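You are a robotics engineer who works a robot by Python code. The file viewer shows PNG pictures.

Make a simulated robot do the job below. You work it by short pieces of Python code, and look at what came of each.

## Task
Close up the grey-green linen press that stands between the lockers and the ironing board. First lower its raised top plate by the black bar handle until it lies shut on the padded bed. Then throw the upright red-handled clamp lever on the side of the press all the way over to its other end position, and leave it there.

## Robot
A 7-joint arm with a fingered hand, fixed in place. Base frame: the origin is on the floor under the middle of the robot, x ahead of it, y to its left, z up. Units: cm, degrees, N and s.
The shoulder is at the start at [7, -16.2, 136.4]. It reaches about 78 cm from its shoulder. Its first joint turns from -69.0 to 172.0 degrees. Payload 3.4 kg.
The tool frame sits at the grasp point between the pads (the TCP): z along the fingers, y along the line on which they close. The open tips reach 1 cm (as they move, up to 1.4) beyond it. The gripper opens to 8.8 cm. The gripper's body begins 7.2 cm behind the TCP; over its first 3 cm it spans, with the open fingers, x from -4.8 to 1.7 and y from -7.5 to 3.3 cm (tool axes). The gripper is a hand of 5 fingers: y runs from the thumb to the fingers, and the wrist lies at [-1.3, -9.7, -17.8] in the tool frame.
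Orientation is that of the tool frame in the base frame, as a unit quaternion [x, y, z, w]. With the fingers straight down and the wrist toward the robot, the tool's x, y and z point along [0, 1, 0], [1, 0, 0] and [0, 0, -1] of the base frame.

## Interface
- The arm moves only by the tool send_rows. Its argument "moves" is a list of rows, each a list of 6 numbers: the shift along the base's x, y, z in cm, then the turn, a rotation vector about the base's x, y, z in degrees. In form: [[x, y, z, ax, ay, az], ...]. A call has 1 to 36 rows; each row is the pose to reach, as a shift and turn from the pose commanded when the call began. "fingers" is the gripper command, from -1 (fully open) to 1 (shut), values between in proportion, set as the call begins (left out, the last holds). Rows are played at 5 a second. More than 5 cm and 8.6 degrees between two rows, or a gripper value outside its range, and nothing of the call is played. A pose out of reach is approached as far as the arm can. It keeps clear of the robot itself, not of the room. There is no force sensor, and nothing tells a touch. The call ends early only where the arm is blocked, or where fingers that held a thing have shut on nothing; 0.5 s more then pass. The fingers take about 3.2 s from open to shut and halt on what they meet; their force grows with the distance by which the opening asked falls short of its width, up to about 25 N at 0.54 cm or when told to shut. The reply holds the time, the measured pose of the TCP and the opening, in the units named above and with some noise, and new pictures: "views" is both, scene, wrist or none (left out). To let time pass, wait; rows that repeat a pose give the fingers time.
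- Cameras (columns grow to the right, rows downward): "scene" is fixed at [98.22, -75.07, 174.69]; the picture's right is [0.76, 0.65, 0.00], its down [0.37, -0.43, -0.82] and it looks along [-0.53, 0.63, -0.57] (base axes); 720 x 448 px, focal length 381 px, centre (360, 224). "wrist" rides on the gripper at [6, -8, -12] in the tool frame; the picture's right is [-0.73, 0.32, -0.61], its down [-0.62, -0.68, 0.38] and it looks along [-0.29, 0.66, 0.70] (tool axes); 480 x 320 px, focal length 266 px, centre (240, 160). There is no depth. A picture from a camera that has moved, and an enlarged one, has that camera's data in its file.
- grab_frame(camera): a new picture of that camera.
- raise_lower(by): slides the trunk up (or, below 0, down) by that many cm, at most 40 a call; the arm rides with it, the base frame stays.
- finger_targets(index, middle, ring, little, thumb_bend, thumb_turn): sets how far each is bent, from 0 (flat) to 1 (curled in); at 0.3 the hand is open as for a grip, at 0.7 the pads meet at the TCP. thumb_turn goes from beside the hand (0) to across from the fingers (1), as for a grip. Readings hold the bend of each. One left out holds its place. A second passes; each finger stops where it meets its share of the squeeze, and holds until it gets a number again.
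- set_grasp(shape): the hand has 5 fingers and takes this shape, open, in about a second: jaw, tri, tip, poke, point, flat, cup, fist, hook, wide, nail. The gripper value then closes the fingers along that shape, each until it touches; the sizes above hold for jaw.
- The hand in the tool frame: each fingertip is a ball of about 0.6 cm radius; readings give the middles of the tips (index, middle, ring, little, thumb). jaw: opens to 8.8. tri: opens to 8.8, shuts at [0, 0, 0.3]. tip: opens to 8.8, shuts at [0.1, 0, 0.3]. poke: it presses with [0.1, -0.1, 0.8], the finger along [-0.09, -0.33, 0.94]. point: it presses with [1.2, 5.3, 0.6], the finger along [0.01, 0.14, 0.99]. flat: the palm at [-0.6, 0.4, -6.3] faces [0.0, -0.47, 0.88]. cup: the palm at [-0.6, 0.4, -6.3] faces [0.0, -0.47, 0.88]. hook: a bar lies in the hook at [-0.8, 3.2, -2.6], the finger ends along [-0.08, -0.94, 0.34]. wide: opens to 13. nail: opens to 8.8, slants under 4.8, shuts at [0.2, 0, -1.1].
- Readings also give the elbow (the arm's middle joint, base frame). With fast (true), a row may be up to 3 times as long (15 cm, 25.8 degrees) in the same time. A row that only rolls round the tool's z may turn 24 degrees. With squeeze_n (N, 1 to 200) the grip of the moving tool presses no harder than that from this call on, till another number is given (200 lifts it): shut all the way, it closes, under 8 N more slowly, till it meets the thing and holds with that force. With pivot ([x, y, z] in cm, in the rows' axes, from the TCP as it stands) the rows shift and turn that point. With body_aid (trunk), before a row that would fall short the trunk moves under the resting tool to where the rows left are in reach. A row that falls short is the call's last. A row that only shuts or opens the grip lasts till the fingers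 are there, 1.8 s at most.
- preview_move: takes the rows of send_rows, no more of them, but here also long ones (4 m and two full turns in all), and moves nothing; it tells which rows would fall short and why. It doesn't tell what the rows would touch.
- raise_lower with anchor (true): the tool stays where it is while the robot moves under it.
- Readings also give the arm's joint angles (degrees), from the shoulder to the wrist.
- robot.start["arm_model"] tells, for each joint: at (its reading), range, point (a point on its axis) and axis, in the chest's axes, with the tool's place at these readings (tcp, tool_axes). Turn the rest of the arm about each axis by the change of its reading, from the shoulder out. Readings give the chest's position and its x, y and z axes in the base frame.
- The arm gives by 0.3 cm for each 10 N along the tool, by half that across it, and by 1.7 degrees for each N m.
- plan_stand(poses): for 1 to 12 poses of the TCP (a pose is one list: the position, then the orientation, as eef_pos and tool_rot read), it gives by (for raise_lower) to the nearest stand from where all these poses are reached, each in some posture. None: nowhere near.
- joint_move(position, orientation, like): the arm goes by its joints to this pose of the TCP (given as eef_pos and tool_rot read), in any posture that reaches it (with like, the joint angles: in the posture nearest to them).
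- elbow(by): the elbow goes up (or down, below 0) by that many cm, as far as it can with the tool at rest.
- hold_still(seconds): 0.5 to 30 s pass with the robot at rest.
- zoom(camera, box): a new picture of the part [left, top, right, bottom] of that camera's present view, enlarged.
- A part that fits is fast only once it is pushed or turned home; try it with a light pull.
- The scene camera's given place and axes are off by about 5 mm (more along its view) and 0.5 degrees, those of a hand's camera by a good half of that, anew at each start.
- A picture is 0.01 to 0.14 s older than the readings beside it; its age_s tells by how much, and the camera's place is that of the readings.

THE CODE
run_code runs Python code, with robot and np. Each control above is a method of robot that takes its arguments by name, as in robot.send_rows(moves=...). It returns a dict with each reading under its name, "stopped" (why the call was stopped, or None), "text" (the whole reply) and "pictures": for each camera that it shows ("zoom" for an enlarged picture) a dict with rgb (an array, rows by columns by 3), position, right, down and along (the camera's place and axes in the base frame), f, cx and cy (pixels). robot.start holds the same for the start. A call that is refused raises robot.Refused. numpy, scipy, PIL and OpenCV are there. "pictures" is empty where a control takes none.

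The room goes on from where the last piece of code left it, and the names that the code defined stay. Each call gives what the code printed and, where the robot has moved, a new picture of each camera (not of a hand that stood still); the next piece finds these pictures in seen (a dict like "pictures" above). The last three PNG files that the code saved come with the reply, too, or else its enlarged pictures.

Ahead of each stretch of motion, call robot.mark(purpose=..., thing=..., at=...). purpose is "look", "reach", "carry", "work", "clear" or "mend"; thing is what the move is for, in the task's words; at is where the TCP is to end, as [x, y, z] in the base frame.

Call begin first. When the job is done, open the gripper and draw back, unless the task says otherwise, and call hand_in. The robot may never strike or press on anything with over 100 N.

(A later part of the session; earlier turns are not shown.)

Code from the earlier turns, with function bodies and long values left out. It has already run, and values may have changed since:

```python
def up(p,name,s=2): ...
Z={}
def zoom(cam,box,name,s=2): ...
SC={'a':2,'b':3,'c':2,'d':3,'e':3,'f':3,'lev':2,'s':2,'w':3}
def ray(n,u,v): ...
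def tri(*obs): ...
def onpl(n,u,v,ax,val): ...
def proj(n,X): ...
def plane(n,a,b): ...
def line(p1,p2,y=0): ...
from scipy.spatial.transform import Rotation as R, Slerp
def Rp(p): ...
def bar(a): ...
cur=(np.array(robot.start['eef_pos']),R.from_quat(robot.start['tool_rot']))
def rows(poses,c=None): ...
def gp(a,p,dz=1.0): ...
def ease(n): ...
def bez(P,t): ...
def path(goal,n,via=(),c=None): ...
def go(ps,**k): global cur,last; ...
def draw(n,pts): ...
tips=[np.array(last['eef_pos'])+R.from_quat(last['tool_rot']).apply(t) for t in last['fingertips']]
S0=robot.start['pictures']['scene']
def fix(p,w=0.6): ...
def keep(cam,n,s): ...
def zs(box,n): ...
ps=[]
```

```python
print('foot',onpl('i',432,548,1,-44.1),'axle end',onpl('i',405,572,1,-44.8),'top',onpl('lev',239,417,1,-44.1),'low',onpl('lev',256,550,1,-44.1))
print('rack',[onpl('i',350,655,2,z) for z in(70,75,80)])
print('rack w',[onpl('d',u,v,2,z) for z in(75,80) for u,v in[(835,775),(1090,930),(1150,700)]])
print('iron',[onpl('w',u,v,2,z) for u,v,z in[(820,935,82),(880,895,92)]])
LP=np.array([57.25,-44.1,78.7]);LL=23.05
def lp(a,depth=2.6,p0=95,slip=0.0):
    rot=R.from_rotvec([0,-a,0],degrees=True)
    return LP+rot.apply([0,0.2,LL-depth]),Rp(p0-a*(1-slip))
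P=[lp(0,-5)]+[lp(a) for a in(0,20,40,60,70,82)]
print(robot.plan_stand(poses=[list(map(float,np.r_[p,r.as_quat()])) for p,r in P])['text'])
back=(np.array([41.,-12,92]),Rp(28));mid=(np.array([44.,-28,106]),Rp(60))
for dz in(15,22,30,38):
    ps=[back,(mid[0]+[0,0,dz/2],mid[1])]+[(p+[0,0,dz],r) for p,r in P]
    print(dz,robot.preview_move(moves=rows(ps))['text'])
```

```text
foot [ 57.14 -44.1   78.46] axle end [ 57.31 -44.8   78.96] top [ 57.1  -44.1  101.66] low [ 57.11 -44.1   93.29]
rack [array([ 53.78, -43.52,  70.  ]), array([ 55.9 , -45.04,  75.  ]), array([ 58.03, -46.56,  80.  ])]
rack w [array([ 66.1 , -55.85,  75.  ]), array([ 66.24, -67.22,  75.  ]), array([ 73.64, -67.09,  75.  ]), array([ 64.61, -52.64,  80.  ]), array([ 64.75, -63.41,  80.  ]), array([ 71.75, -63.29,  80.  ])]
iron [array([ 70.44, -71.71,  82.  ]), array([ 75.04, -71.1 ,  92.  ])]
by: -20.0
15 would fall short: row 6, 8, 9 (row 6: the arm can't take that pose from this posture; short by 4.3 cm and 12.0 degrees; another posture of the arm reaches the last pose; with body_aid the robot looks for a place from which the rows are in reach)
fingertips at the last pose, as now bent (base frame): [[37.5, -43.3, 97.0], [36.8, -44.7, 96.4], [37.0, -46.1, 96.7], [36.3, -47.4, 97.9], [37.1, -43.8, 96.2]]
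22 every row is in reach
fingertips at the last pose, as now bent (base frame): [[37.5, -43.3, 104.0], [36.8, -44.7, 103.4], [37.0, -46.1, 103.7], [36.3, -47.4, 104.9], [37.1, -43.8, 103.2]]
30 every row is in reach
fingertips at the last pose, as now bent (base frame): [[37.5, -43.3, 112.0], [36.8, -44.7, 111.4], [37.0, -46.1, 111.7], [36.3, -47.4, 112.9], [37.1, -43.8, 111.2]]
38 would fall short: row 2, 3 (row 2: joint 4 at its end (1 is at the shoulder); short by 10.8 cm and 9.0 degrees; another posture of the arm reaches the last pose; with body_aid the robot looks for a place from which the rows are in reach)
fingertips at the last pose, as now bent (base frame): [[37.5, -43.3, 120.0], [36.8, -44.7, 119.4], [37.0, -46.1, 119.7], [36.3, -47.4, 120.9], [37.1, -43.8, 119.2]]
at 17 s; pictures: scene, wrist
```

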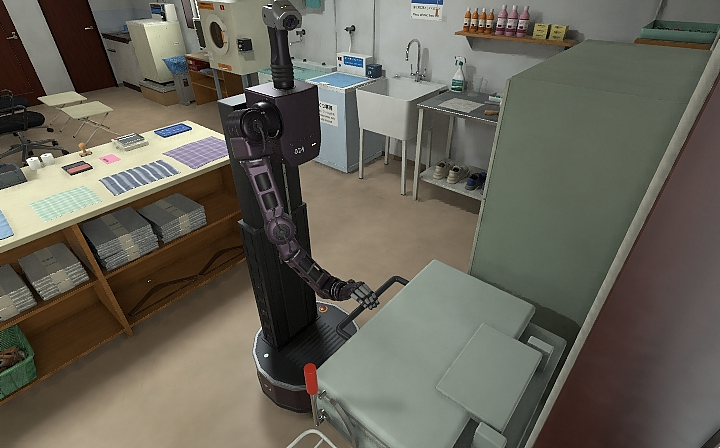

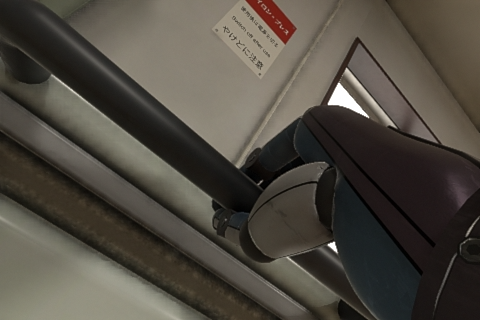

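```python
LP=np.array([57.2,-44.1,78.7])
rel=(np.array([48.1,-10,88.55]),cur[1])
backp=(rel[0]+rel[1].apply([0,0,-5]),Rp(20))
pre=lp(0,-4.5)
T=[(rel[0]+(backp[0]-rel[0])*t,Rp(16.6+3.4*t)) for t in(.2,.55,1)]
sl=Slerp([0,1],R.concatenate([backp[1],pre[1]]))
ts=np.arange(1,17)/16; ts=1-(1-ts)**1.25
T+=[(bez([backp[0],[37,-12,94],[42,-30,110],[55,-43.9,111],pre[0]],t),sl(t)) for t in ts]
tp=np.array([[0.53,4.08,0.27],[-0.94,4.07,0.36],[-2.34,4.24,0],[-3.61,4.13,-1.16],[0,-4.02,0.31],[0,-5,-3],[6,-8,-12]])
def dseg(X,a,b):
    a=np.array(a,float);b=np.array(b,float);t=np.clip((X-a)@(b-a)/((b-a)@(b-a)),0,1);return np.linalg.norm(X-a-t[:,None]*(b-a),axis=1).min()
for p,r in T:
    X=p+r.apply(tp)
    dbox=np.linalg.norm(np.maximum(0,np.maximum([51,-41,70]-X,X-[97,21,91])),axis=1).min()
    print(p,round(dseg(X,[46.9,-24,89],[46.9,4,89]),1),round(dseg(X,LP,LP+[0,0,23]),1),round(dbox,1))
print(robot.preview_move(moves=rows([rel]+T))['text'])
print('table',onpl('s',440,325,2,80),onpl('s',265,668,2,0))
```

```text
[ 47.14 -10.    88.84] 4.0 32.1 2.8
[ 45.46 -10.    89.34] 4.1 32.6 4.4
[ 43.31 -10.    89.98] 5.0 33.4 6.5
[ 41.75 -11.16  91.61] 6.7 32.8 8.2
[ 40.98 -13.21  93.78] 7.9 31.2 9.7
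[ 40.89 -15.91  96.22] 9.0 28.7 11.1
[ 41.38 -19.04  98.72] 10.4 25.6 12.4
[ 42.37 -22.41 101.11] 11.7 22.2 13.5
[ 43.73 -25.85 103.26] 13.3 18.9 14.1
[ 45.36 -29.22 105.08] 15.4 15.8 14.7
[ 47.15 -32.39 106.52] 17.9 13.1 15.3
[ 49.   -35.27 107.56] 20.3 10.7 15.8
[ 50.82 -37.79 108.19] 22.4 9.0 16.2
[ 52.52 -39.88 108.44] 24.3 7.9 16.4
[ 54.02 -41.52 108.36] 25.7 7.1 16.5
[ 55.27 -42.71 108.01] 26.6 6.6 16.5
[ 56.22 -43.46 107.46] 27.1 6.3 16.3
[ 56.86 -43.82 106.81] 27.2 5.9 15.5
[ 57.2  -43.9  106.25] 27.1 5.6 14.8
every row is in reach
fingertips at the last pose, as now bent (base frame): [[57.7, -43.3, 105.9], [57.1, -44.7, 106.5], [57.4, -46.1, 106.4], [58.4, -47.4, 107.2], [56.9, -43.8, 106.2]]
table [-91.54  23.9   80.  ] [-93.15 -50.84   0.  ]
at 17 s; pictures: scene, wrist
```

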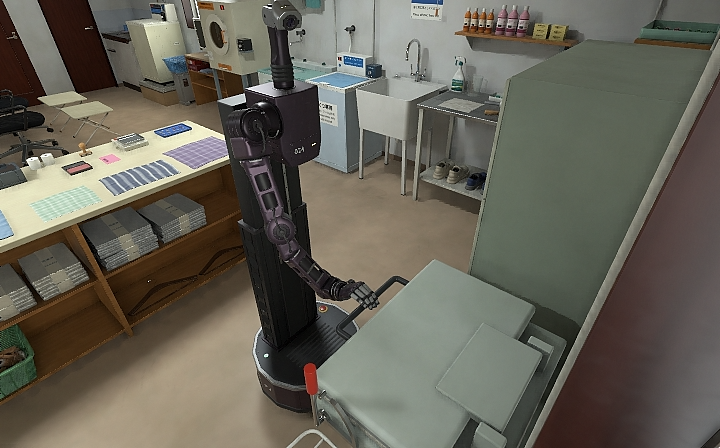

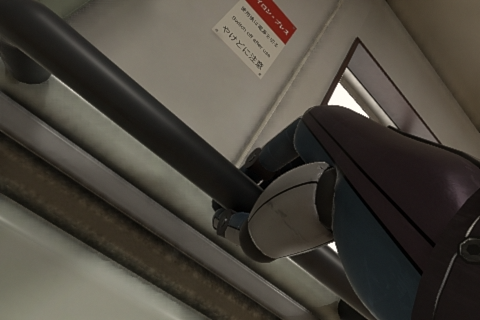

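```python
robot.mark(purpose='clear',thing='black bar handle',at=list(map(float,cur[0])))
go([cur],fingers=-0.5)
if last['finger_gap']>3.5 and not last['stopped']:
    robot.mark(purpose='reach',thing='red-handled clamp lever',at=list(map(float,pre[0])))
    go(T)
    if not last['stopped']:
        last=robot.raise_lower(by=-29,anchor=True);print(last['text'])
zs([250,310,470,448],'n');keep('wrist','w6',3)
```

```text
clock: 18.7
eef_pos: [47.99, -9.92, 88.22]
tool_rot: [0.569, 0.565, 0.422, 0.423]
finger_gap: 6.68
shape: jaw
bend: [0.4, 0.41, 0.4, 0.4, 0.39, 0.99]
fingertips: [[0.54, 3.88, 0.24], [-0.91, 3.76, 0.32], [-2.24, 3.99, -0.01], [-3.61, 4.01, -1.14], [-0.08, -4.01, 0.32]]
joint angles: [16.0, 5.6, -61.0, 27.0, -117.4, -81.5, 161.7]
elbow: [17.05, -16.94, 106.87]
joints allow a turn about the tool's z of: [10.0, -150.0]
trunk travel left (down, up): [-85.0, 9.0]
chest position: [0.03, -0.2, 136.48]
chest axes: [[1.0, 0.0, -0.0003], [0.0, 1.0, 0.001], [0.0003, -0.001, 1.0]]
clock: 23.5
eef_pos: [57.26, -43.74, 106.39]
tool_rot: [0.706, 0.707, -0.032, -0.031]
finger_gap: 6.69
shape: jaw
bend: [0.4, 0.41, 0.4, 0.4, 0.39, 0.99]
fingertips: [[0.54, 3.88, 0.24], [-0.91, 3.76, 0.32], [-2.24, 3.99, -0.01], [-3.61, 4.01, -1.14], [-0.01, -4.01, 0.25]]
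joint angles: [56.0, 57.9, -54.3, 60.8, 73.2, -54.7, -2.7]
elbow: [23.23, -41.23, 127.55]
joints allow a turn about the tool's z of: [100.0, -30.0]
trunk travel left (down, up): [-85.0, 9.0]
chest position: [0.16, -0.33, 136.53]
chest axes: [[1.0, 0.0, -0.0009], [0.0, 1.0, 0.0024], [0.0009, -0.0024, 1.0]]
clock: 28.7
eef_pos: [57.16, -43.96, 106.64]
tool_rot: [0.706, 0.707, -0.032, -0.031]
finger_gap: 6.69
shape: jaw
bend: [0.4, 0.41, 0.4, 0.4, 0.39, 0.99]
fingertips: [[0.54, 3.88, 0.24], [-0.91, 3.76, 0.32], [-2.24, 3.99, -0.01], [-3.61, 4.01, -1.14], [-0.01, -4.01, 0.25]]
joint angles: [113.1, 55.6, -90.3, 51.5, 90.7, -80.9, -4.4]
elbow: [25.34, -39.98, 115.04]
trunk travel left (down, up): [-56.0, 38.0]
chest position: [0.13, -0.18, 107.36]
chest axes: [[1.0, 0.0, -0.0009], [0.0, 1.0, 0.0024], [0.0009, -0.0024, 1.0]]
n (448, 720, 3) 1237.7 360.0 -279.2
at 29 s; pictures: scene, wrist, n.png, w6.png
```

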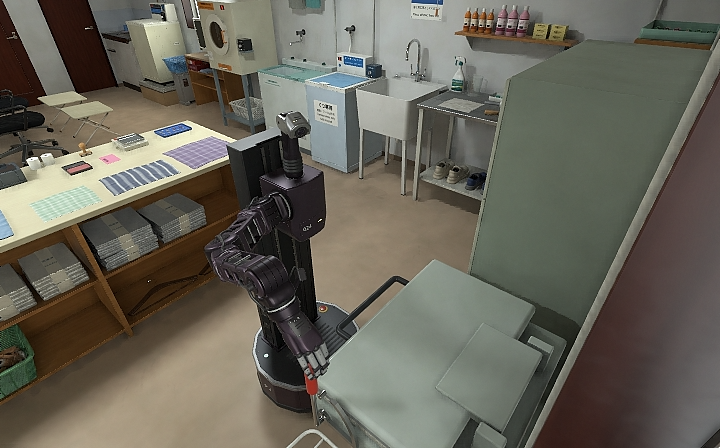

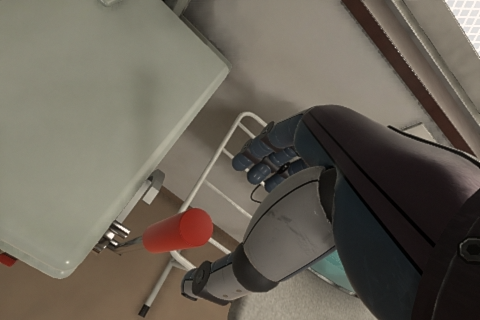

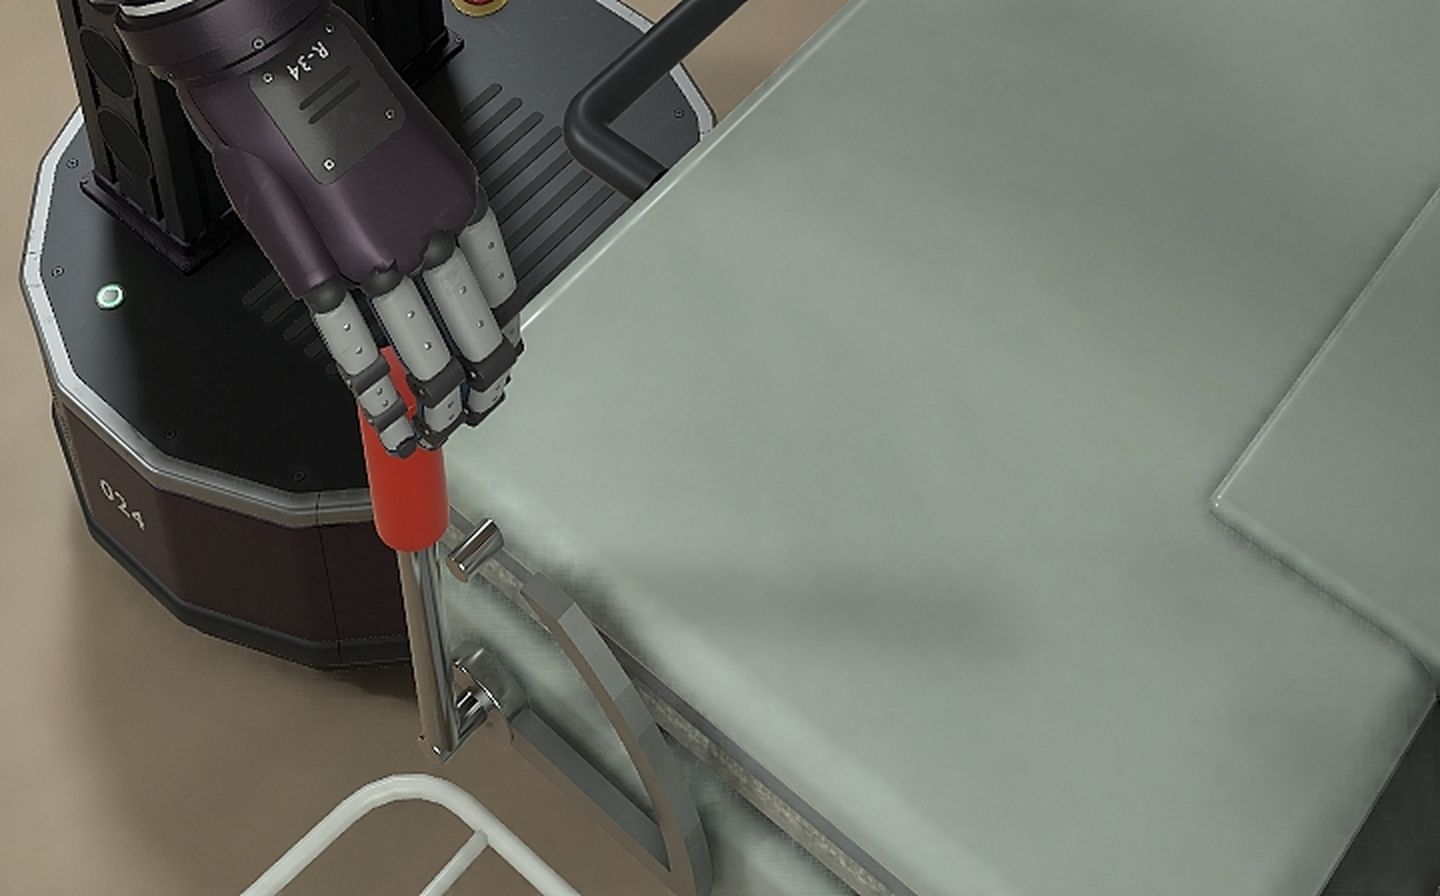

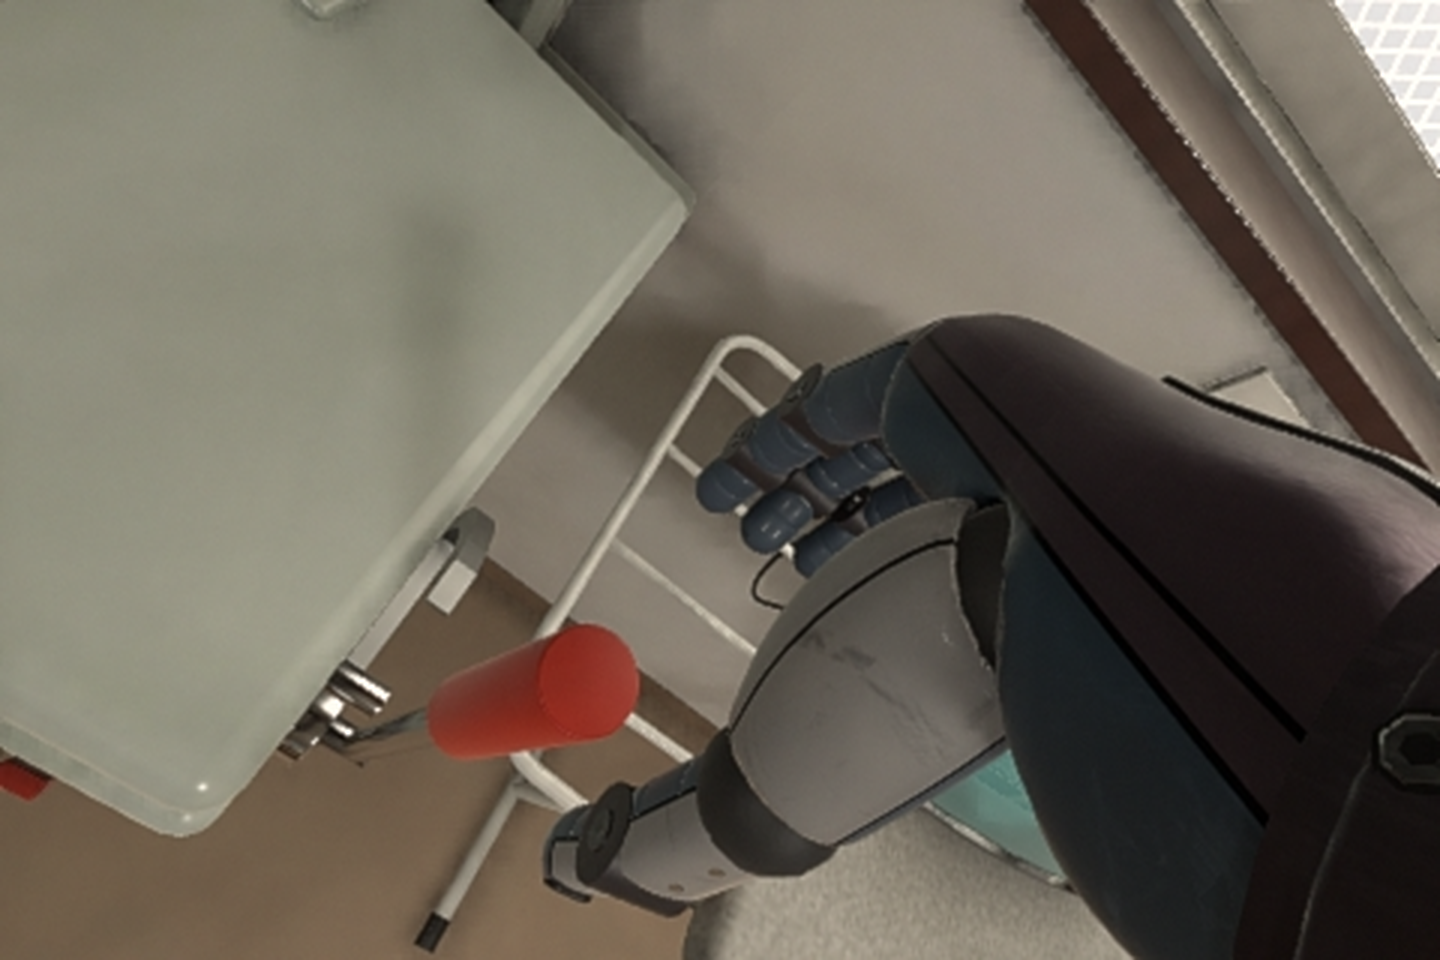

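```python
print('top',tri(('w6',589,682),('lev',239,417)),tri(('w6',589,682),('d',992,921)))
print('low',tri(('w6',463,713),('lev',256,550)))
print('foot',tri(('w6',352,748),('i',432,548)))
print('button',onpl('w6',20,778,0,50))
zoom('wrist',[80,180,230,280],'o',3);SC['o']=3
draw('o',[LP+[0,0,h] for h in(0,7,14.8,23.05)]+[np.array(last['eef_pos'])+R.from_quat(last['tool_rot']).apply(t) for t in last['fingertips']])
zs([275,335,365,391],'p');draw('p',[np.array(last['eef_pos'])+R.from_quat(last['tool_rot']).apply(t) for t in last['fingertips']])
print(robot.preview_move(moves=[[0,0,0,0,0,0]])['text'])
print(robot.preview_move(moves=rows([lp(a) for a in(0,10,20,30,40,50,60,70,80,90)]))['text'])
```

```text
top (array([ 57.02, -44.06, 101.54]), array([0.01, 0.01])) (array([ 57.18, -44.12, 101.54]), array([0.15, 0.15]))
low (array([ 57.02, -43.96,  93.03]), array([0.06, 0.06]))
foot (array([ 56.97, -43.96,  78.04]), array([0.01, 0.01]))
button [ 50.   -22.48 -74.23]
o (320, 480, 3) 850.9 512.0 -64.0
p (448, 720, 3) 3050.0 680.0 -888.0
every row is in reach
fingertips at the last pose, as now bent (base frame): [[61.1, -43.3, 105.8], [61.0, -44.7, 105.8], [61.2, -46.1, 106.1], [61.3, -47.4, 107.3], [53.2, -43.8, 106.5]]
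would fall short: row 9, 10 (row 9: joint 2, 3 at its end (1 is at the shoulder); short by 1.6 cm and 4.0 degrees; another posture of the arm reaches the last pose; with body_aid the robot looks for a place from which the rows are in reach)
fingertips at the last pose, as now bent (base frame): [[37.4, -43.3, 82.7], [37.4, -44.7, 82.6], [37.1, -46.1, 82.8], [35.9, -47.4, 82.9], [36.7, -43.8, 74.9]]
at 29 s; pictures: scene, wrist, o.png, p.png
```

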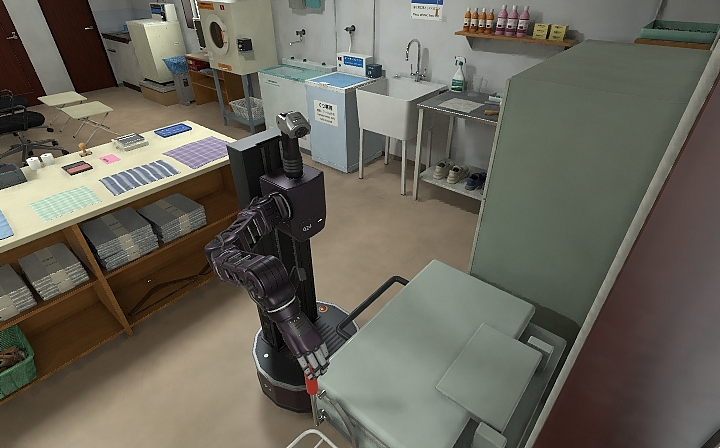

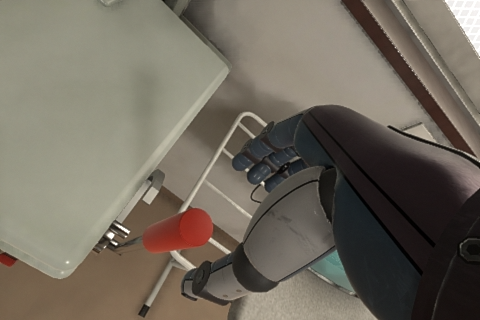

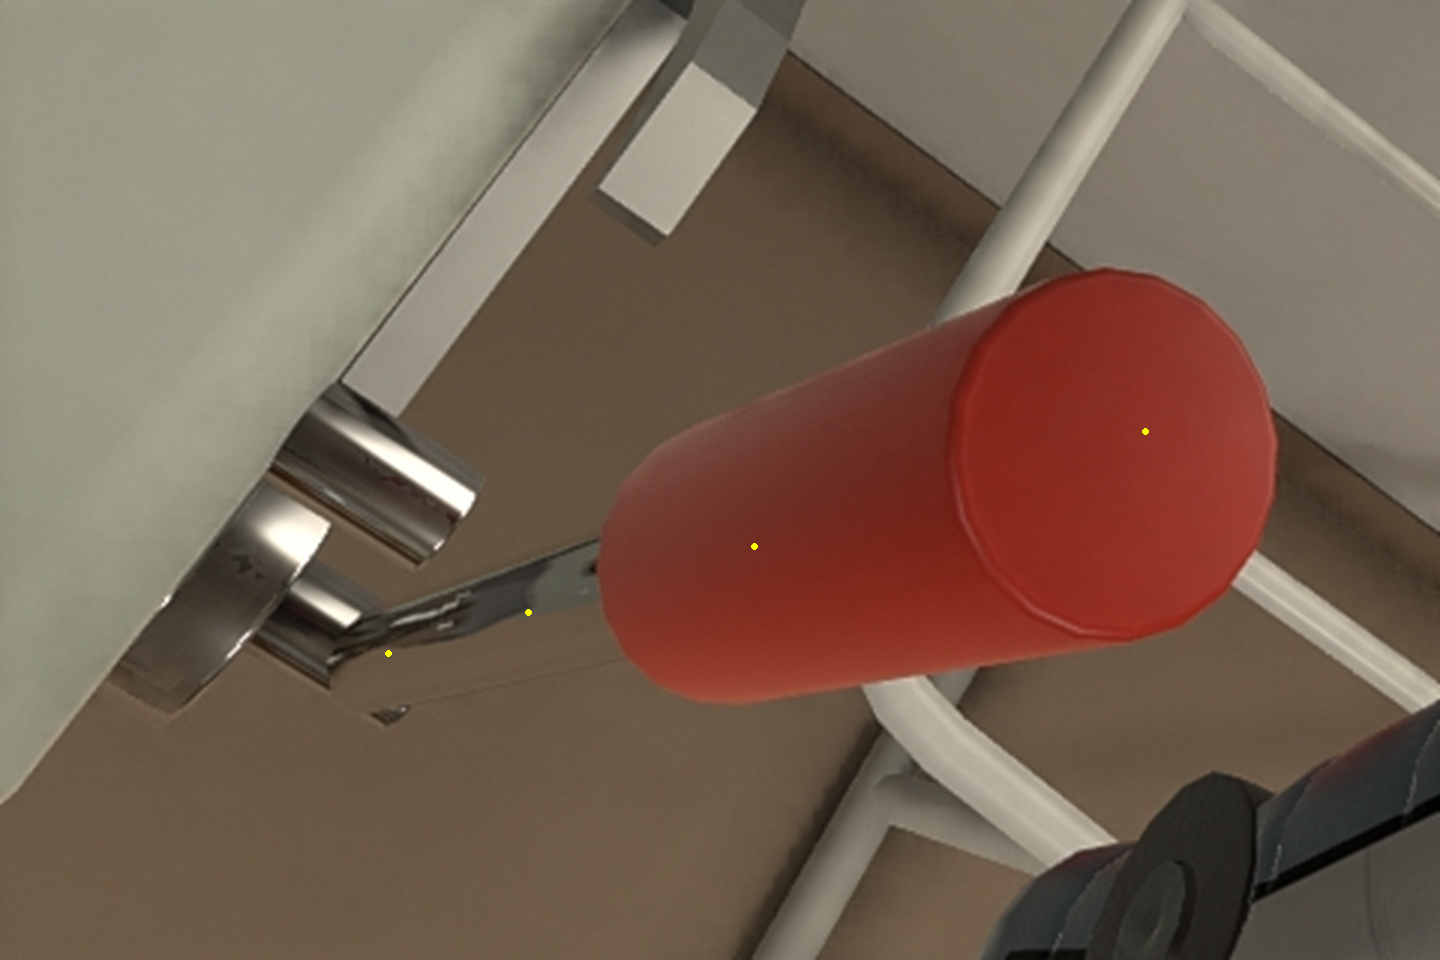

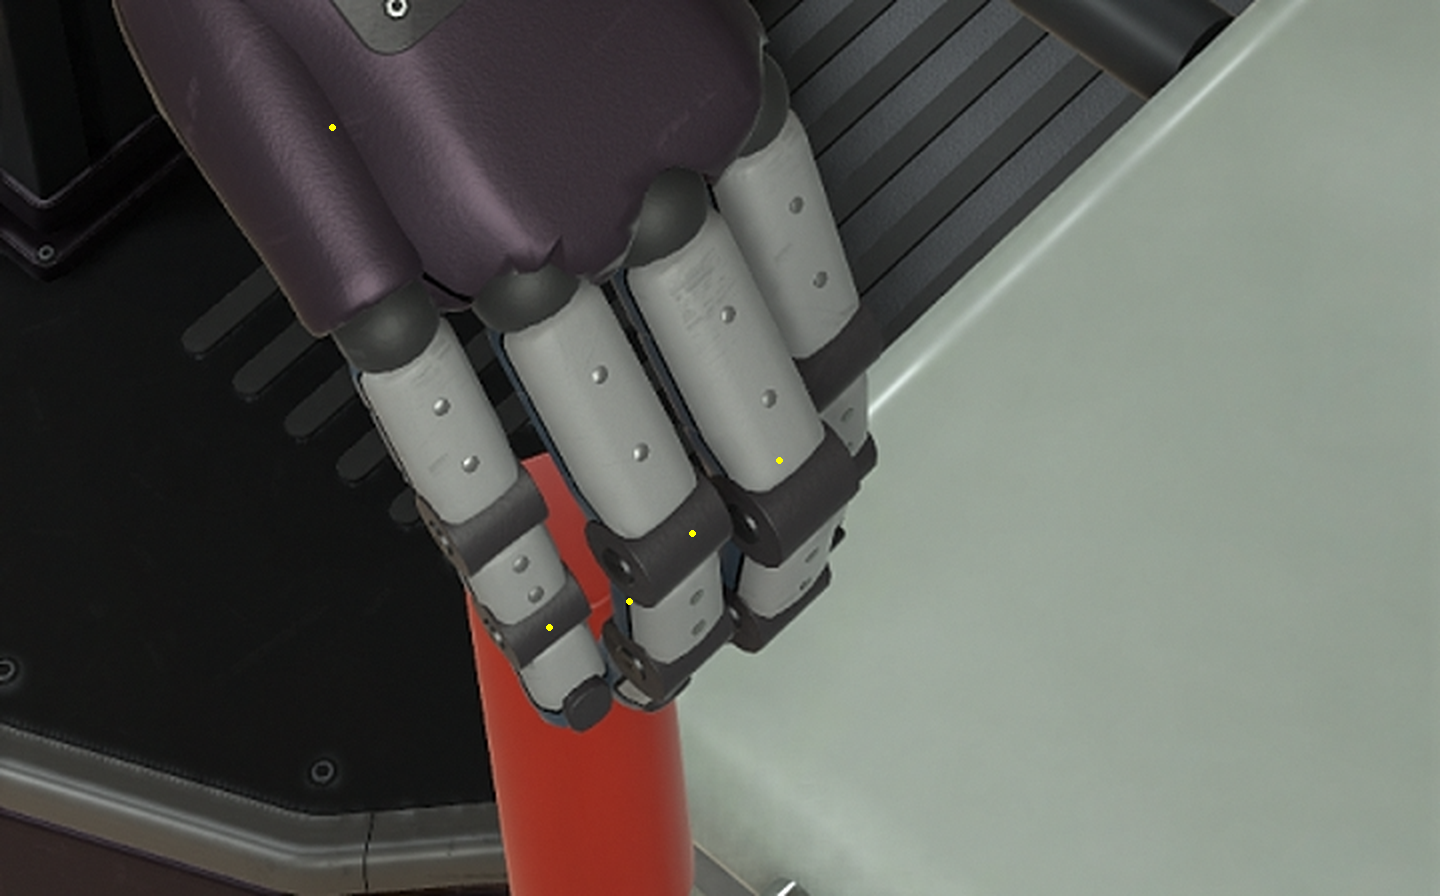

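```python
from scipy.optimize import least_squares
tips_now=[np.array(last['eef_pos'])+R.from_quat(last['tool_rot']).apply(t) for t in last['fingertips']]
Z['j0']=dict(S0,f=1960.7,cx=-205.7,cy=535.1);SC['j0']=2
scene_names={'s','a','c','lev','g','h','i','j0','k','m','m2','n','p'}
def cam(n,x):
    p=dict(Z[n])
    if n in scene_names: b=S0;e=x[:6]
    else: b=Z[n];e=x[6:12]
    A=np.c_[b['right'],b['down'],b['along']]
    p['position']=np.array(b['position'])+A@e[:3];A=A@R.from_rotvec(e[3:],degrees=True).as_matrix()
    p['right'],p['down'],p['along']=A.T;return p
def res1(n,X,u,v,x):
    p=cam(n,x);s=SC[n];d=X-p['position'];z=d@p['along']
    return np.array([d@p['right']/z-(u/s-p['cx'])/p['f'],d@p['down']/z-(v/s-p['cy'])/p['f']])
known=[('j0',tips[4],402,696),('j0',tips[3],680,747),('j0',tips[2],720,780),('p',tips_now[3],572,693),('w6',tips_now[0],719,488),('w6',tips_now[1],764,530),('w6',tips_now[4],577,853)]
pts={'top':[('lev',239,417),('d',992,921),('o',1113,452)],'foot':[('i',432,548),('o',368,675)],
'hk1':[('i',673,127),('o',600,187)],'hk2':[('i',628,176),('o',668,236)],'hk3':[('i',763,203),('o',692,63)],'hk4':[('i',719,252),('o',756,110)],
'pin':[('m2',241,279),('o',452,524)],'corner':[('a',995,161),('b',112,236)],'hf':[('a',890,320),('b',713,540)]}
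x0=np.r_[np.zeros(12),np.concatenate([tri(*o)[0] for o in pts.values()])]
def F(x):
    r=[x[:12]/np.array([.5,.5,1,.5,.5,.5,.3,.3,.5,.3,.3,.3])]
    for n,X,u,v in known:r.append(res1(n,X,u,v,x)/(0.0015 if n in scene_names else 0.008))
    for i,o in enumerate(pts.values()):
        for n,u,v in o:r.append(res1(n,x[12+3*i:15+3*i],u,v,x)/(0.001 if n in scene_names else 0.003))
    return np.concatenate(r)
sol=least_squares(F,x0);XB=sol.x;print(XB[:12],sol.cost)
for i,k in enumerate(pts):print(k,XB[12+3*i:15+3*i])
for p0,slip in[(95,0),(100,0),(105,0),(95,.15),(100,.15)]:
    print(p0,slip,robot.preview_move(moves=rows([lp(a,2.6,p0,slip) for a in range(0,91,5)]))['text'].split('\n')[0])
```

```text
[-0.09  0.09  0.66 -0.   -0.13  0.76  0.57 -0.12  0.05 -0.23  0.06  0.02] 5.070260517523755
top [ 56.94 -44.1  102.8 ]
foot [ 56.86 -44.29  80.24]
hk1 [ 60.2  -41.52  91.71]
hk2 [ 60.2  -42.43  91.65]
hk3 [ 61.95 -41.52  91.65]
hk4 [ 61.96 -42.42  91.61]
pin [ 57.01 -42.6   89.8 ]
corner [ 69.72  17.43 123.84]
hf [ 72.29   2.63 125.89]
95 0 would fall short: row 17, 18, 19 (row 17: joint 2, 3 at its end (1 is at the shoulder); short by 1.6 cm and 4.0 degrees; another posture of the arm reaches the last pose; with body_aid the robot looks for a place from which the rows are in reach)
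100 0 would fall short: row 17, 18, 19 (row 17: joint 2, 3 at its end (1 is at the shoulder); short by 0.6 cm and 2.0 degrees; another posture of the arm reaches the last pose; with body_aid the robot looks for a place from which the rows are in reach)
105 0 would fall short: row 18, 19 (row 18: joint 2, 3 at its end (1 is at the shoulder); short by 1.4 cm and 4.0 degrees; another posture of the arm reaches the last pose; with body_aid the robot looks for a place from which the rows are in reach)
95 0.15 would fall short: row 18, 19 (row 18: joint 2, 3 at its end (1 is at the shoulder); short by 1.0 cm and 2.0 degrees; another posture of the arm reaches the last pose; with body_aid the robot looks for a place from which the rows are in reach)
100 0.15 would fall short: row 19 (row 19: joint 2, 3 at its end (1 is at the shoulder); short by 1.9 cm and 4.0 degrees; another posture of the arm reaches the last pose; with body_aid the robot looks for a place from which the rows are in reach)
at 29 s; pictures: scene, wrist
```

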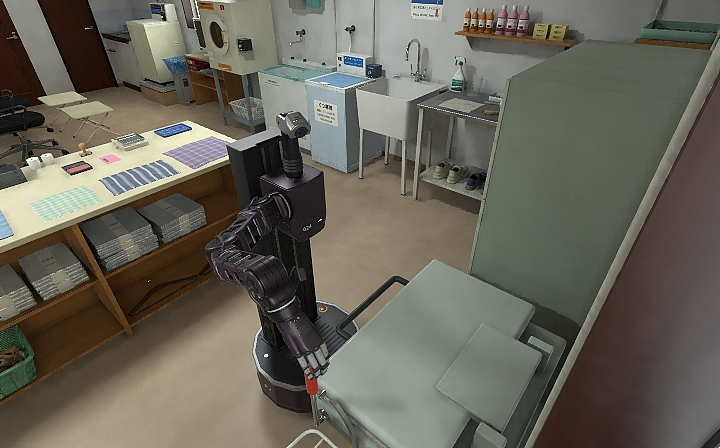

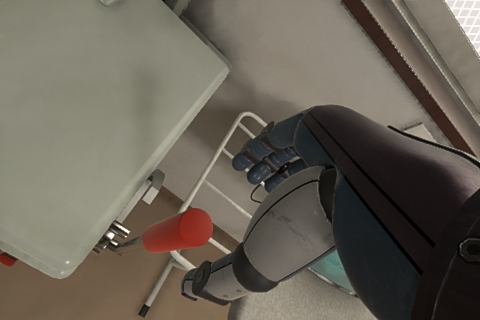

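```python
zoom('wrist',[220,135,295,185],'q',3);SC['q']=3;draw('q',tips_now)
zoom('wrist',[165,255,240,305],'r',3);SC['r']=3;draw('r',tips_now)
LP=np.array([56.95,-44.15,79.8]);LL=22.7
def lp(a,depth=2.6,p0=95,slip=0.0,yaw=0,dz=0):
    rot=R.from_rotvec([0,-a,0],degrees=True);ry=R.from_rotvec([0,0,yaw],degrees=True)
    return LP+[0,0,dz]+(rot*ry).apply([0,0.2,LL-depth]),R.from_rotvec([0,-a*(1-slip),0],degrees=True)*ry*Rp(p0)
for kw in[dict(),dict(dz=-4),dict(dz=-7),dict(dz=4),dict(dz=8),dict(yaw=15),dict(yaw=-15),dict(yaw=-30),dict(depth=3.5,p0=100),dict(depth=3.5,p0=100,yaw=-15)]:
    print(kw,robot.preview_move(moves=rows([lp(a,**kw) for a in range(0,91,5)]))['text'].split('\n')[0][:150])
```

```text
q (320, 480, 3) 1701.9 128.0 160.0
r (320, 480, 3) 1701.9 480.0 -608.0
{} would fall short: row 17, 18, 19 (row 17: joint 2, 3 at its end (1 is at the shoulder); short by 1.0 cm and 3.0 degrees; another posture of the arm re
{'dz': -4} would fall short: row 16, 17, 18, 19 (row 16: joint 2, 3 at its end (1 is at the shoulder); short by 1.4 cm and 4.0 degrees; another posture of the ar
{'dz': -7} would fall short: row 15, 16, 17, 18, 19 (row 15: joint 2, 3 at its end (1 is at the shoulder); short by 1.3 cm and 4.0 degrees; another posture of th
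{'dz': 4} would fall short: row 18, 19 (row 18: joint 2, 3 at its end (1 is at the shoulder); short by 0.8 cm and 2.0 degrees; another posture of the arm reache
{'dz': 8} would fall short: row 19 (row 19: joint 2, 3 at its end (1 is at the shoulder); short by 0.5 cm and 1.0 degrees; another posture of the arm reaches th
{'yaw': 15} would fall short: row 17, 18, 19 (row 17: joint 2, 5 at its end (1 is at the shoulder); short by 2.0 cm and 6.0 degrees; another posture of the arm re
{'yaw': -15} would fall short: row 17, 18, 19 (row 17: joint 2, 3 at its end (1 is at the shoulder); short by 2.0 cm and 5.0 degrees; another posture of the arm re
{'yaw': -30} would fall short: row 15, 16, 17, 18, 19 (row 15: joint 2 at its end (1 is at the shoulder); short by 0.7 cm and 2.0 degrees; another posture of the a
{'depth': 3.5, 'p0': 100} would fall short: row 17, 18, 19 (row 17: joint 2, 3 at its end (1 is at the shoulder); short by 0.3 cm and 1.0 degrees; another posture of the arm re
{'depth': 3.5, 'p0': 100, 'yaw': -15} would fall short: row 17, 18, 19 (row 17: joint 2, 3 at its end (1 is at the shoulder); short by 1.1 cm and 3.0 degrees; another posture of the arm re
at 29 s; pictures: scene, wrist, q.png, r.png
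```

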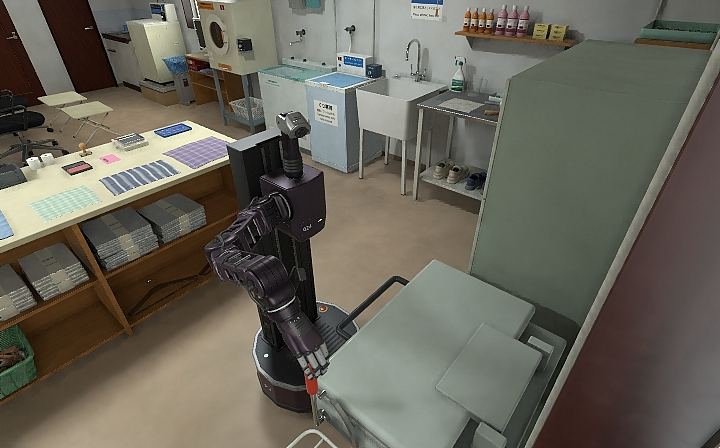

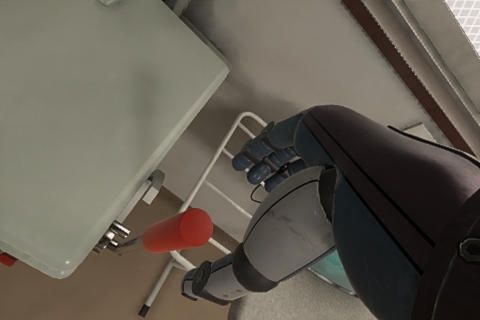

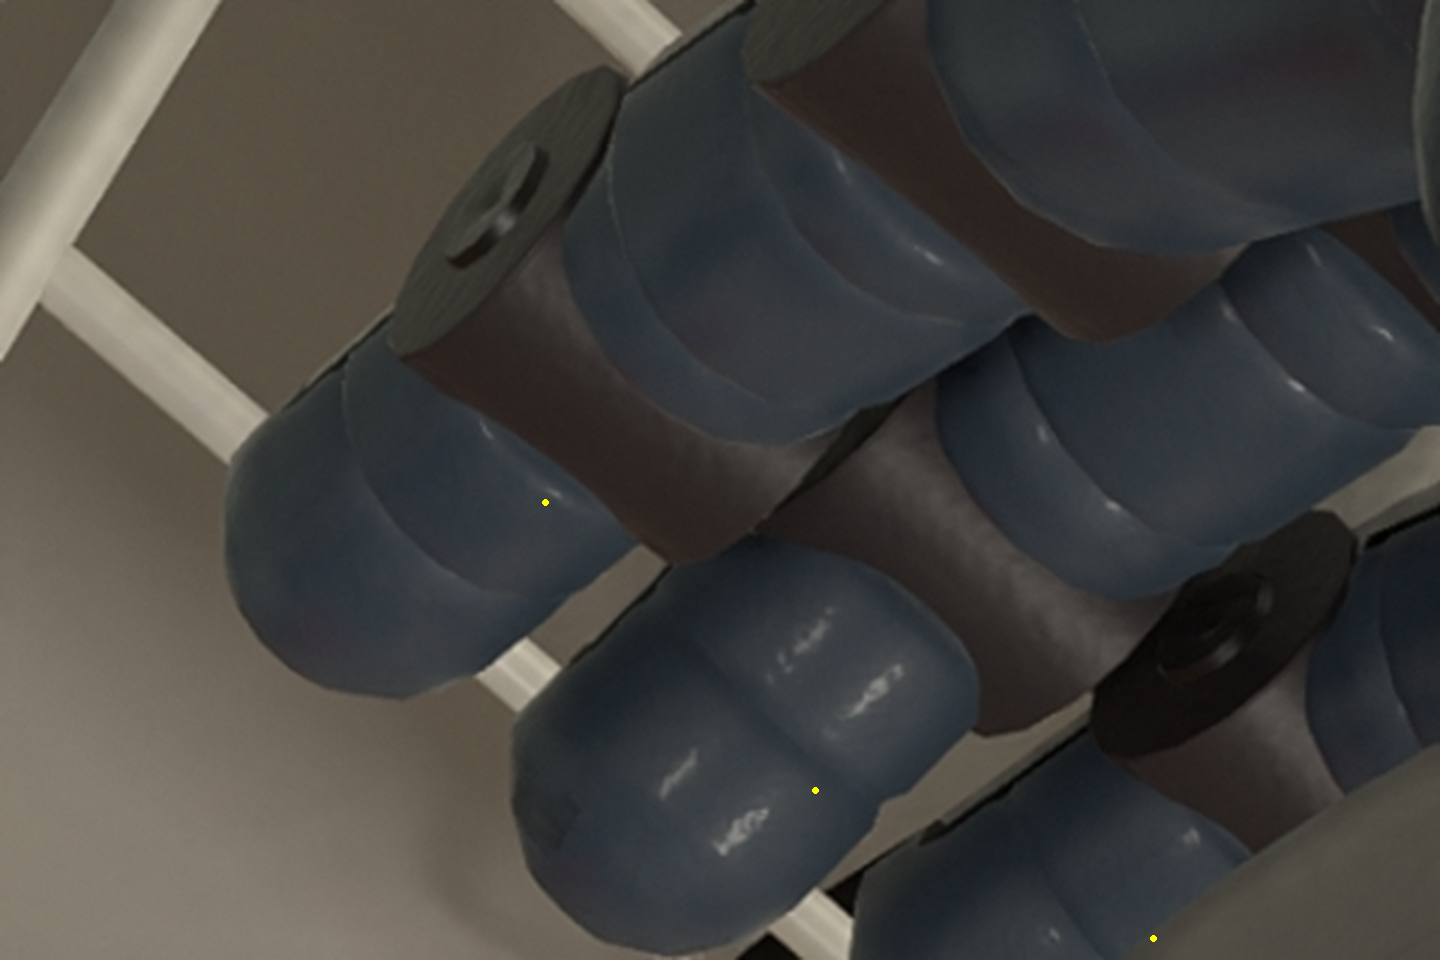

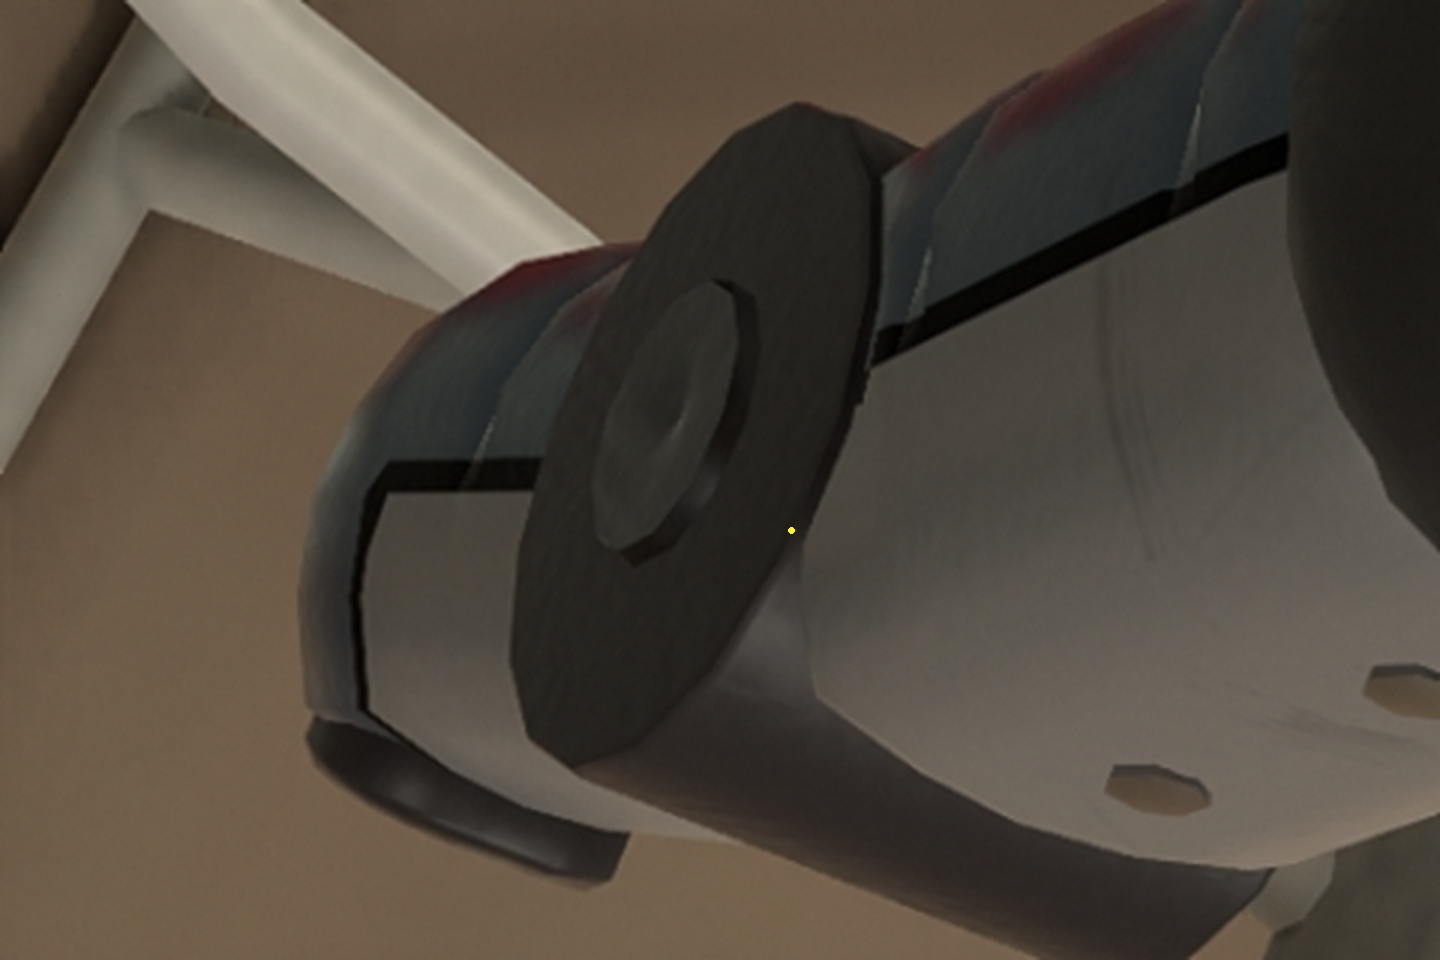

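```python
LP=np.array([56.92,-44.15,80.1]);LL=22.6
M=robot.start['arm_model'];rng=np.array(M['range'])
def fk(q):
    Rm=np.eye(3);t=np.zeros(3);P=[]
    for i in range(7):
        p=np.array(M['point'][i]);P.append(Rm@p+t)
        r=R.from_rotvec(np.array(M['axis'][i])*np.radians(q[i]-M['at'][i])).as_matrix()
        t=t+Rm@(p-r@p);Rm=Rm@r
    return Rm@np.array(M['tcp'])+t,Rm@np.array(M['tool_axes']).T,P
ch=np.array(last['chest position']);q0=np.array(last['joint angles'])
print(fk(q0)[0]+ch,fk(q0)[2][3]+ch)
def swiv(P):
    s,e,w=P[1],P[3],P[5];n=(w-s)/np.linalg.norm(w-s);u=np.array([0,0,-1.]);u-=n*(u@n);u/=np.linalg.norm(u);v=np.cross(u,n)
    return np.degrees(np.arctan2((e-s)@v,(e-s)@u))
def ik(pose,sw,q):
    def f(q):
        p,Rm,P=fk(q)
        return np.r_[p+ch-pose[0],(R.from_matrix(Rm)*pose[1].inv()).as_rotvec()*30,((swiv(P)-sw+180)%360-180)*.2]
    s=least_squares(f,q);return s.x,s.cost
sw0=swiv(fk(q0)[2]);print(sw0)
qa=q0;swl=sw0
for sw in np.linspace(sw0,60,6): qa,_=ik(lp(0),sw,qa)
np.set_printoptions(precision=0)
for a in(0,15,30,45,60,75,90):
    qa,_=ik(lp(a),60,qa);print('a',a)
    out={}
    for seq in([60,40,20,0],[80,100,120,140]):
        q=qa
        for sw in seq:
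            q,c=ik(lp(a),sw,q);out[sw]=(q,bool(np.all((q>rng[:,0])&(q<rng[:,1]))),fk(q)[2][3]+ch)
    for k in sorted(out):print('  ',k,*out[k])
np.set_printoptions(precision=2)
```

```text
[ 57.19 -43.6  106.66] [ 25.3  -40.09 115.17]
77.55761665180836
a 0
   0 [  71.   33.   10.   61.   19. -108.  -25.] False [ 32. -34. 102.]
   20 [  71.   43.   -7.   61.   38. -102.  -15.] False [ 30. -37. 103.]
   40 [ 75.  52. -28.  61.  56. -94.  -7.] False [ 27. -40. 105.]
   60 [ 86.  59. -54.  61.  73. -85.  -2.] False [ 25. -41. 108.]
   80 [104.  62. -87.  61.  89. -74.  -1.] True [ 24. -42. 112.]
   100 [ 122.   59. -121.   61.  106.  -63.   -2.] True [ 23. -42. 116.]
   120 [ 134.   53. -149.   61.  126.  -53.   -8.] False [ 23. -40. 119.]
   140 [ 139.   44. -170.   61.  150.  -46.  -19.] False [ 24. -37. 122.]
a 15
   0 [  51.   35.   25.   92.   31. -109.  -20.] False [ 28. -35.  94.]
   20 [ 45.  47.  14.  92.  47. -99.  -8.] False [ 23. -39.  95.]
   40 [ 42.  61.   1.  92.  61. -87.   1.] False [ 19. -43.  98.]
   60 [ 47.  74. -19.  92.  72. -73.   7.] True [ 16. -46. 103.]
   80 [ 99.  83. -85.  92.  84. -58.  11.] True [ 14. -46. 109.]
   100 [ 159.   75. -159.   92.   97.  -42.   11.] False [ 13. -46. 115.]
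   120 [ 165.   62. -180.   92.  115.  -28.    3.] False [ 14. -43. 121.]
   140 [ 163.   49. -193.   92.  156.  -17.  -26.] False [ 16. -40. 126.]
a 30
   0 [  31.   33.   42.  110.   44. -101.  -20.] False [ 22. -34.  87.]
   20 [ 19.  44.  36. 110.  55. -87.  -9.] False [ 16. -39.  88.]
   40 [  6.  57.  33. 110.  63. -72.   1.] True [ 11. -43.  92.]
   60 [-14.  69.  38. 110.  69. -56.   9.] True [  7. -46.  98.]
   80 [-60.  79.  69. 110.  73. -40.  16.] True [  5. -47. 105.]
   100 [-134.   76.  129.  110.   75.  -23.   25.] False [  5. -47. 112.]
   120 [-165.   65.  145.  110.   57.   -6.   54.] False [  6. -45. 119.]
   140 [-181.   52.  146.  110.  109.   12.   12.] False [ 10. -42. 125.]
a 45
   0 [ 15.  24.  57. 119.  58. -85. -28.] False [ 16. -31.  81.]
   20 [  0.  33.  52. 119.  64. -69. -19.] True [  9. -35.  83.]
   40 [-15.  43.  49. 119.  67. -53. -11.] True [  3. -39.  87.]
   60 [-34.  54.  50. 119.  68. -36.  -1.] True [ -1. -42.  93.]
   80 [-58.  63.  59. 119.  61. -19.  16.] True [ -2. -45. 100.]
   100 [-95.  69.  81. 119.  -4.  -8.  91.] False [ -2. -46. 108.]
   120 [-138.   67.  109.  119.  -62.  -20.  158.] False [  1. -46. 115.]
   140 [-170.   60.  125.  119.  -68.  -37.  174.] False [  6. -44. 121.]
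a 60
   0 [  5.  12.  66. 117.  76. -71. -48.] True [ 11. -25.  78.]
   20 [ -9.  19.  58. 117.  83. -53. -45.] True [  4. -29.  79.]
   40 [-23.  28.  51. 117.  90. -35. -43.] True [ -2. -33.  83.]
   60 [-37.  39.  46. 117. 103. -17. -48.] True [ -5. -37.  88.]
   80 [ -53.   50.   45.  117.  204.   -5. -141.] False [ -6. -41.  95.]
   100 [ -73.   61.   49.  117.  261.  -21. -190.] False [ -5. -44. 102.]
   120 [-105.   70.   65.  117.  271.  -39. -193.] False [ -1. -46. 108.]
   140 [-153.   72.   99.  117.  279.  -57. -191.] False [  4. -46. 114.]
a 75
   0 [  1.   4.  70. 104. 101. -66. -77.] True [  9. -21.  77.]
   20 [-12.  10.  58. 104. 115. -50. -83.] True [  3. -24.  78.]
   40 [-24.  19.  47. 104. 136. -37. -97.] True [ -3. -28.  80.]
   60 [ -34.   30.   38.  104.  171.  -29. -126.] False [ -6. -33.  85.]
   80 [ -44.   42.   30.  104.  210.  -32. -158.] False [ -6. -38.  90.]
   100 [ -54.   55.   23.  104.  237.  -44. -178.] False [ -5. -42.  95.]
   120 [ -65.   69.   19.  104.  253.  -59. -187.] False [ -1. -45. 101.]
   140 [ -88.   82.   28.  104.  266.  -76. -190.] False [  4. -47. 105.]
a 90
   0 [   2.    4.   69.   81.  125.  -75. -105.] True [  9. -21.  77.]
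   20 [  -9.   10.   54.   81.  143.  -64. -116.] True [  4. -24.  77.]
   40 [ -18.   18.   40.   81.  164.  -58. -130.] False [  0. -28.  79.]
   60 [ -25.   28.   27.   81.  187.  -57. -146.] False [ -2. -32.  82.]
   80 [ -30.   39.   13.   81.  210.  -62. -162.] False [ -2. -36.  86.]
   100 [ -32.   51.   -1.   81.  229.  -70. -174.] False [ -1. -40.  89.]
   120 [ -27.   63.  -21.   81.  245.  -82. -181.] False [  3. -43.  93.]
   140 [  -8.   72.  -55.   81.  260.  -95. -186.] False [  7. -45.  96.]
at 29 s; pictures: none, as the robot has not moved
```

```python
for kw in[dict(p0=92),dict(p0=88),dict(p0=84),dict(p0=90,depth=3.5),dict(p0=90,yaw=-15),dict(p0=90,yaw=15),dict(p0=90,yaw=30),dict(p0=90,yaw=45),dict(p0=85,slip=.12),dict(p0=90,dz=-6)]:
    print(kw,robot.preview_move(moves=rows([lp(a,**kw) for a in range(0,91,5)]))['text'].split('\n')[0][:150])
```

```text
{'p0': 92} would fall short: row 17, 18, 19 (row 17: joint 2, 3 at its end (1 is at the shoulder); short by 1.5 cm and 4.0 degrees; another posture of the arm re
{'p0': 88} would fall short: row 16, 17, 18, 19 (row 16: joint 2, 3 at its end (1 is at the shoulder); short by 0.5 cm and 1.0 degrees; another posture of the ar
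{'p0': 84} would fall short: row 16, 17, 18, 19 (row 16: joint 2, 3 at its end (1 is at the shoulder); short by 1.3 cm and 4.0 degrees; another posture of the ar
{'p0': 90, 'depth': 3.5} would fall short: row 16, 17, 18, 19 (row 16: joint 2, 3 at its end (1 is at the shoulder); short by 0.5 cm and 1.0 degrees; another posture of the ar
{'p0': 90, 'yaw': -15} would fall short: row 16, 17, 18, 19 (row 16: joint 2, 3 at its end (1 is at the shoulder); short by 1.3 cm and 4.0 degrees; another posture of the ar
{'p0': 90, 'yaw': 15} would fall short: row 16, 17, 18, 19 (row 16: joint 2, 5 at its end (1 is at the shoulder); short by 1.1 cm and 3.0 degrees; another posture of the ar
{'p0': 90, 'yaw': 30} would fall short: row 18, 19 (row 18: joint 2, 5 at its end (1 is at the shoulder); short by 1.5 cm and 5.0 degrees; another posture of the arm reache
{'p0': 90, 'yaw': 45} would fall short: row 1 (row 1: joint 5, 6 at its end (1 is at the shoulder); short by 0.3 cm and 2.0 degrees; another posture of the arm reaches the 
{'p0': 85, 'slip': 0.12} would fall short: row 17, 18, 19 (row 17: joint 2, 3 at its end (1 is at the shoulder); short by 1.0 cm and 2.0 degrees; another posture of the arm re
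{'p0': 90, 'dz': -6} would fall short: row 15, 16, 17, 18, 19 (row 15: joint 2, 3 at its end (1 is at the shoulder); short by 1.6 cm and 4.0 degrees; another posture of th
at 29 s; pictures: scene, wrist
```

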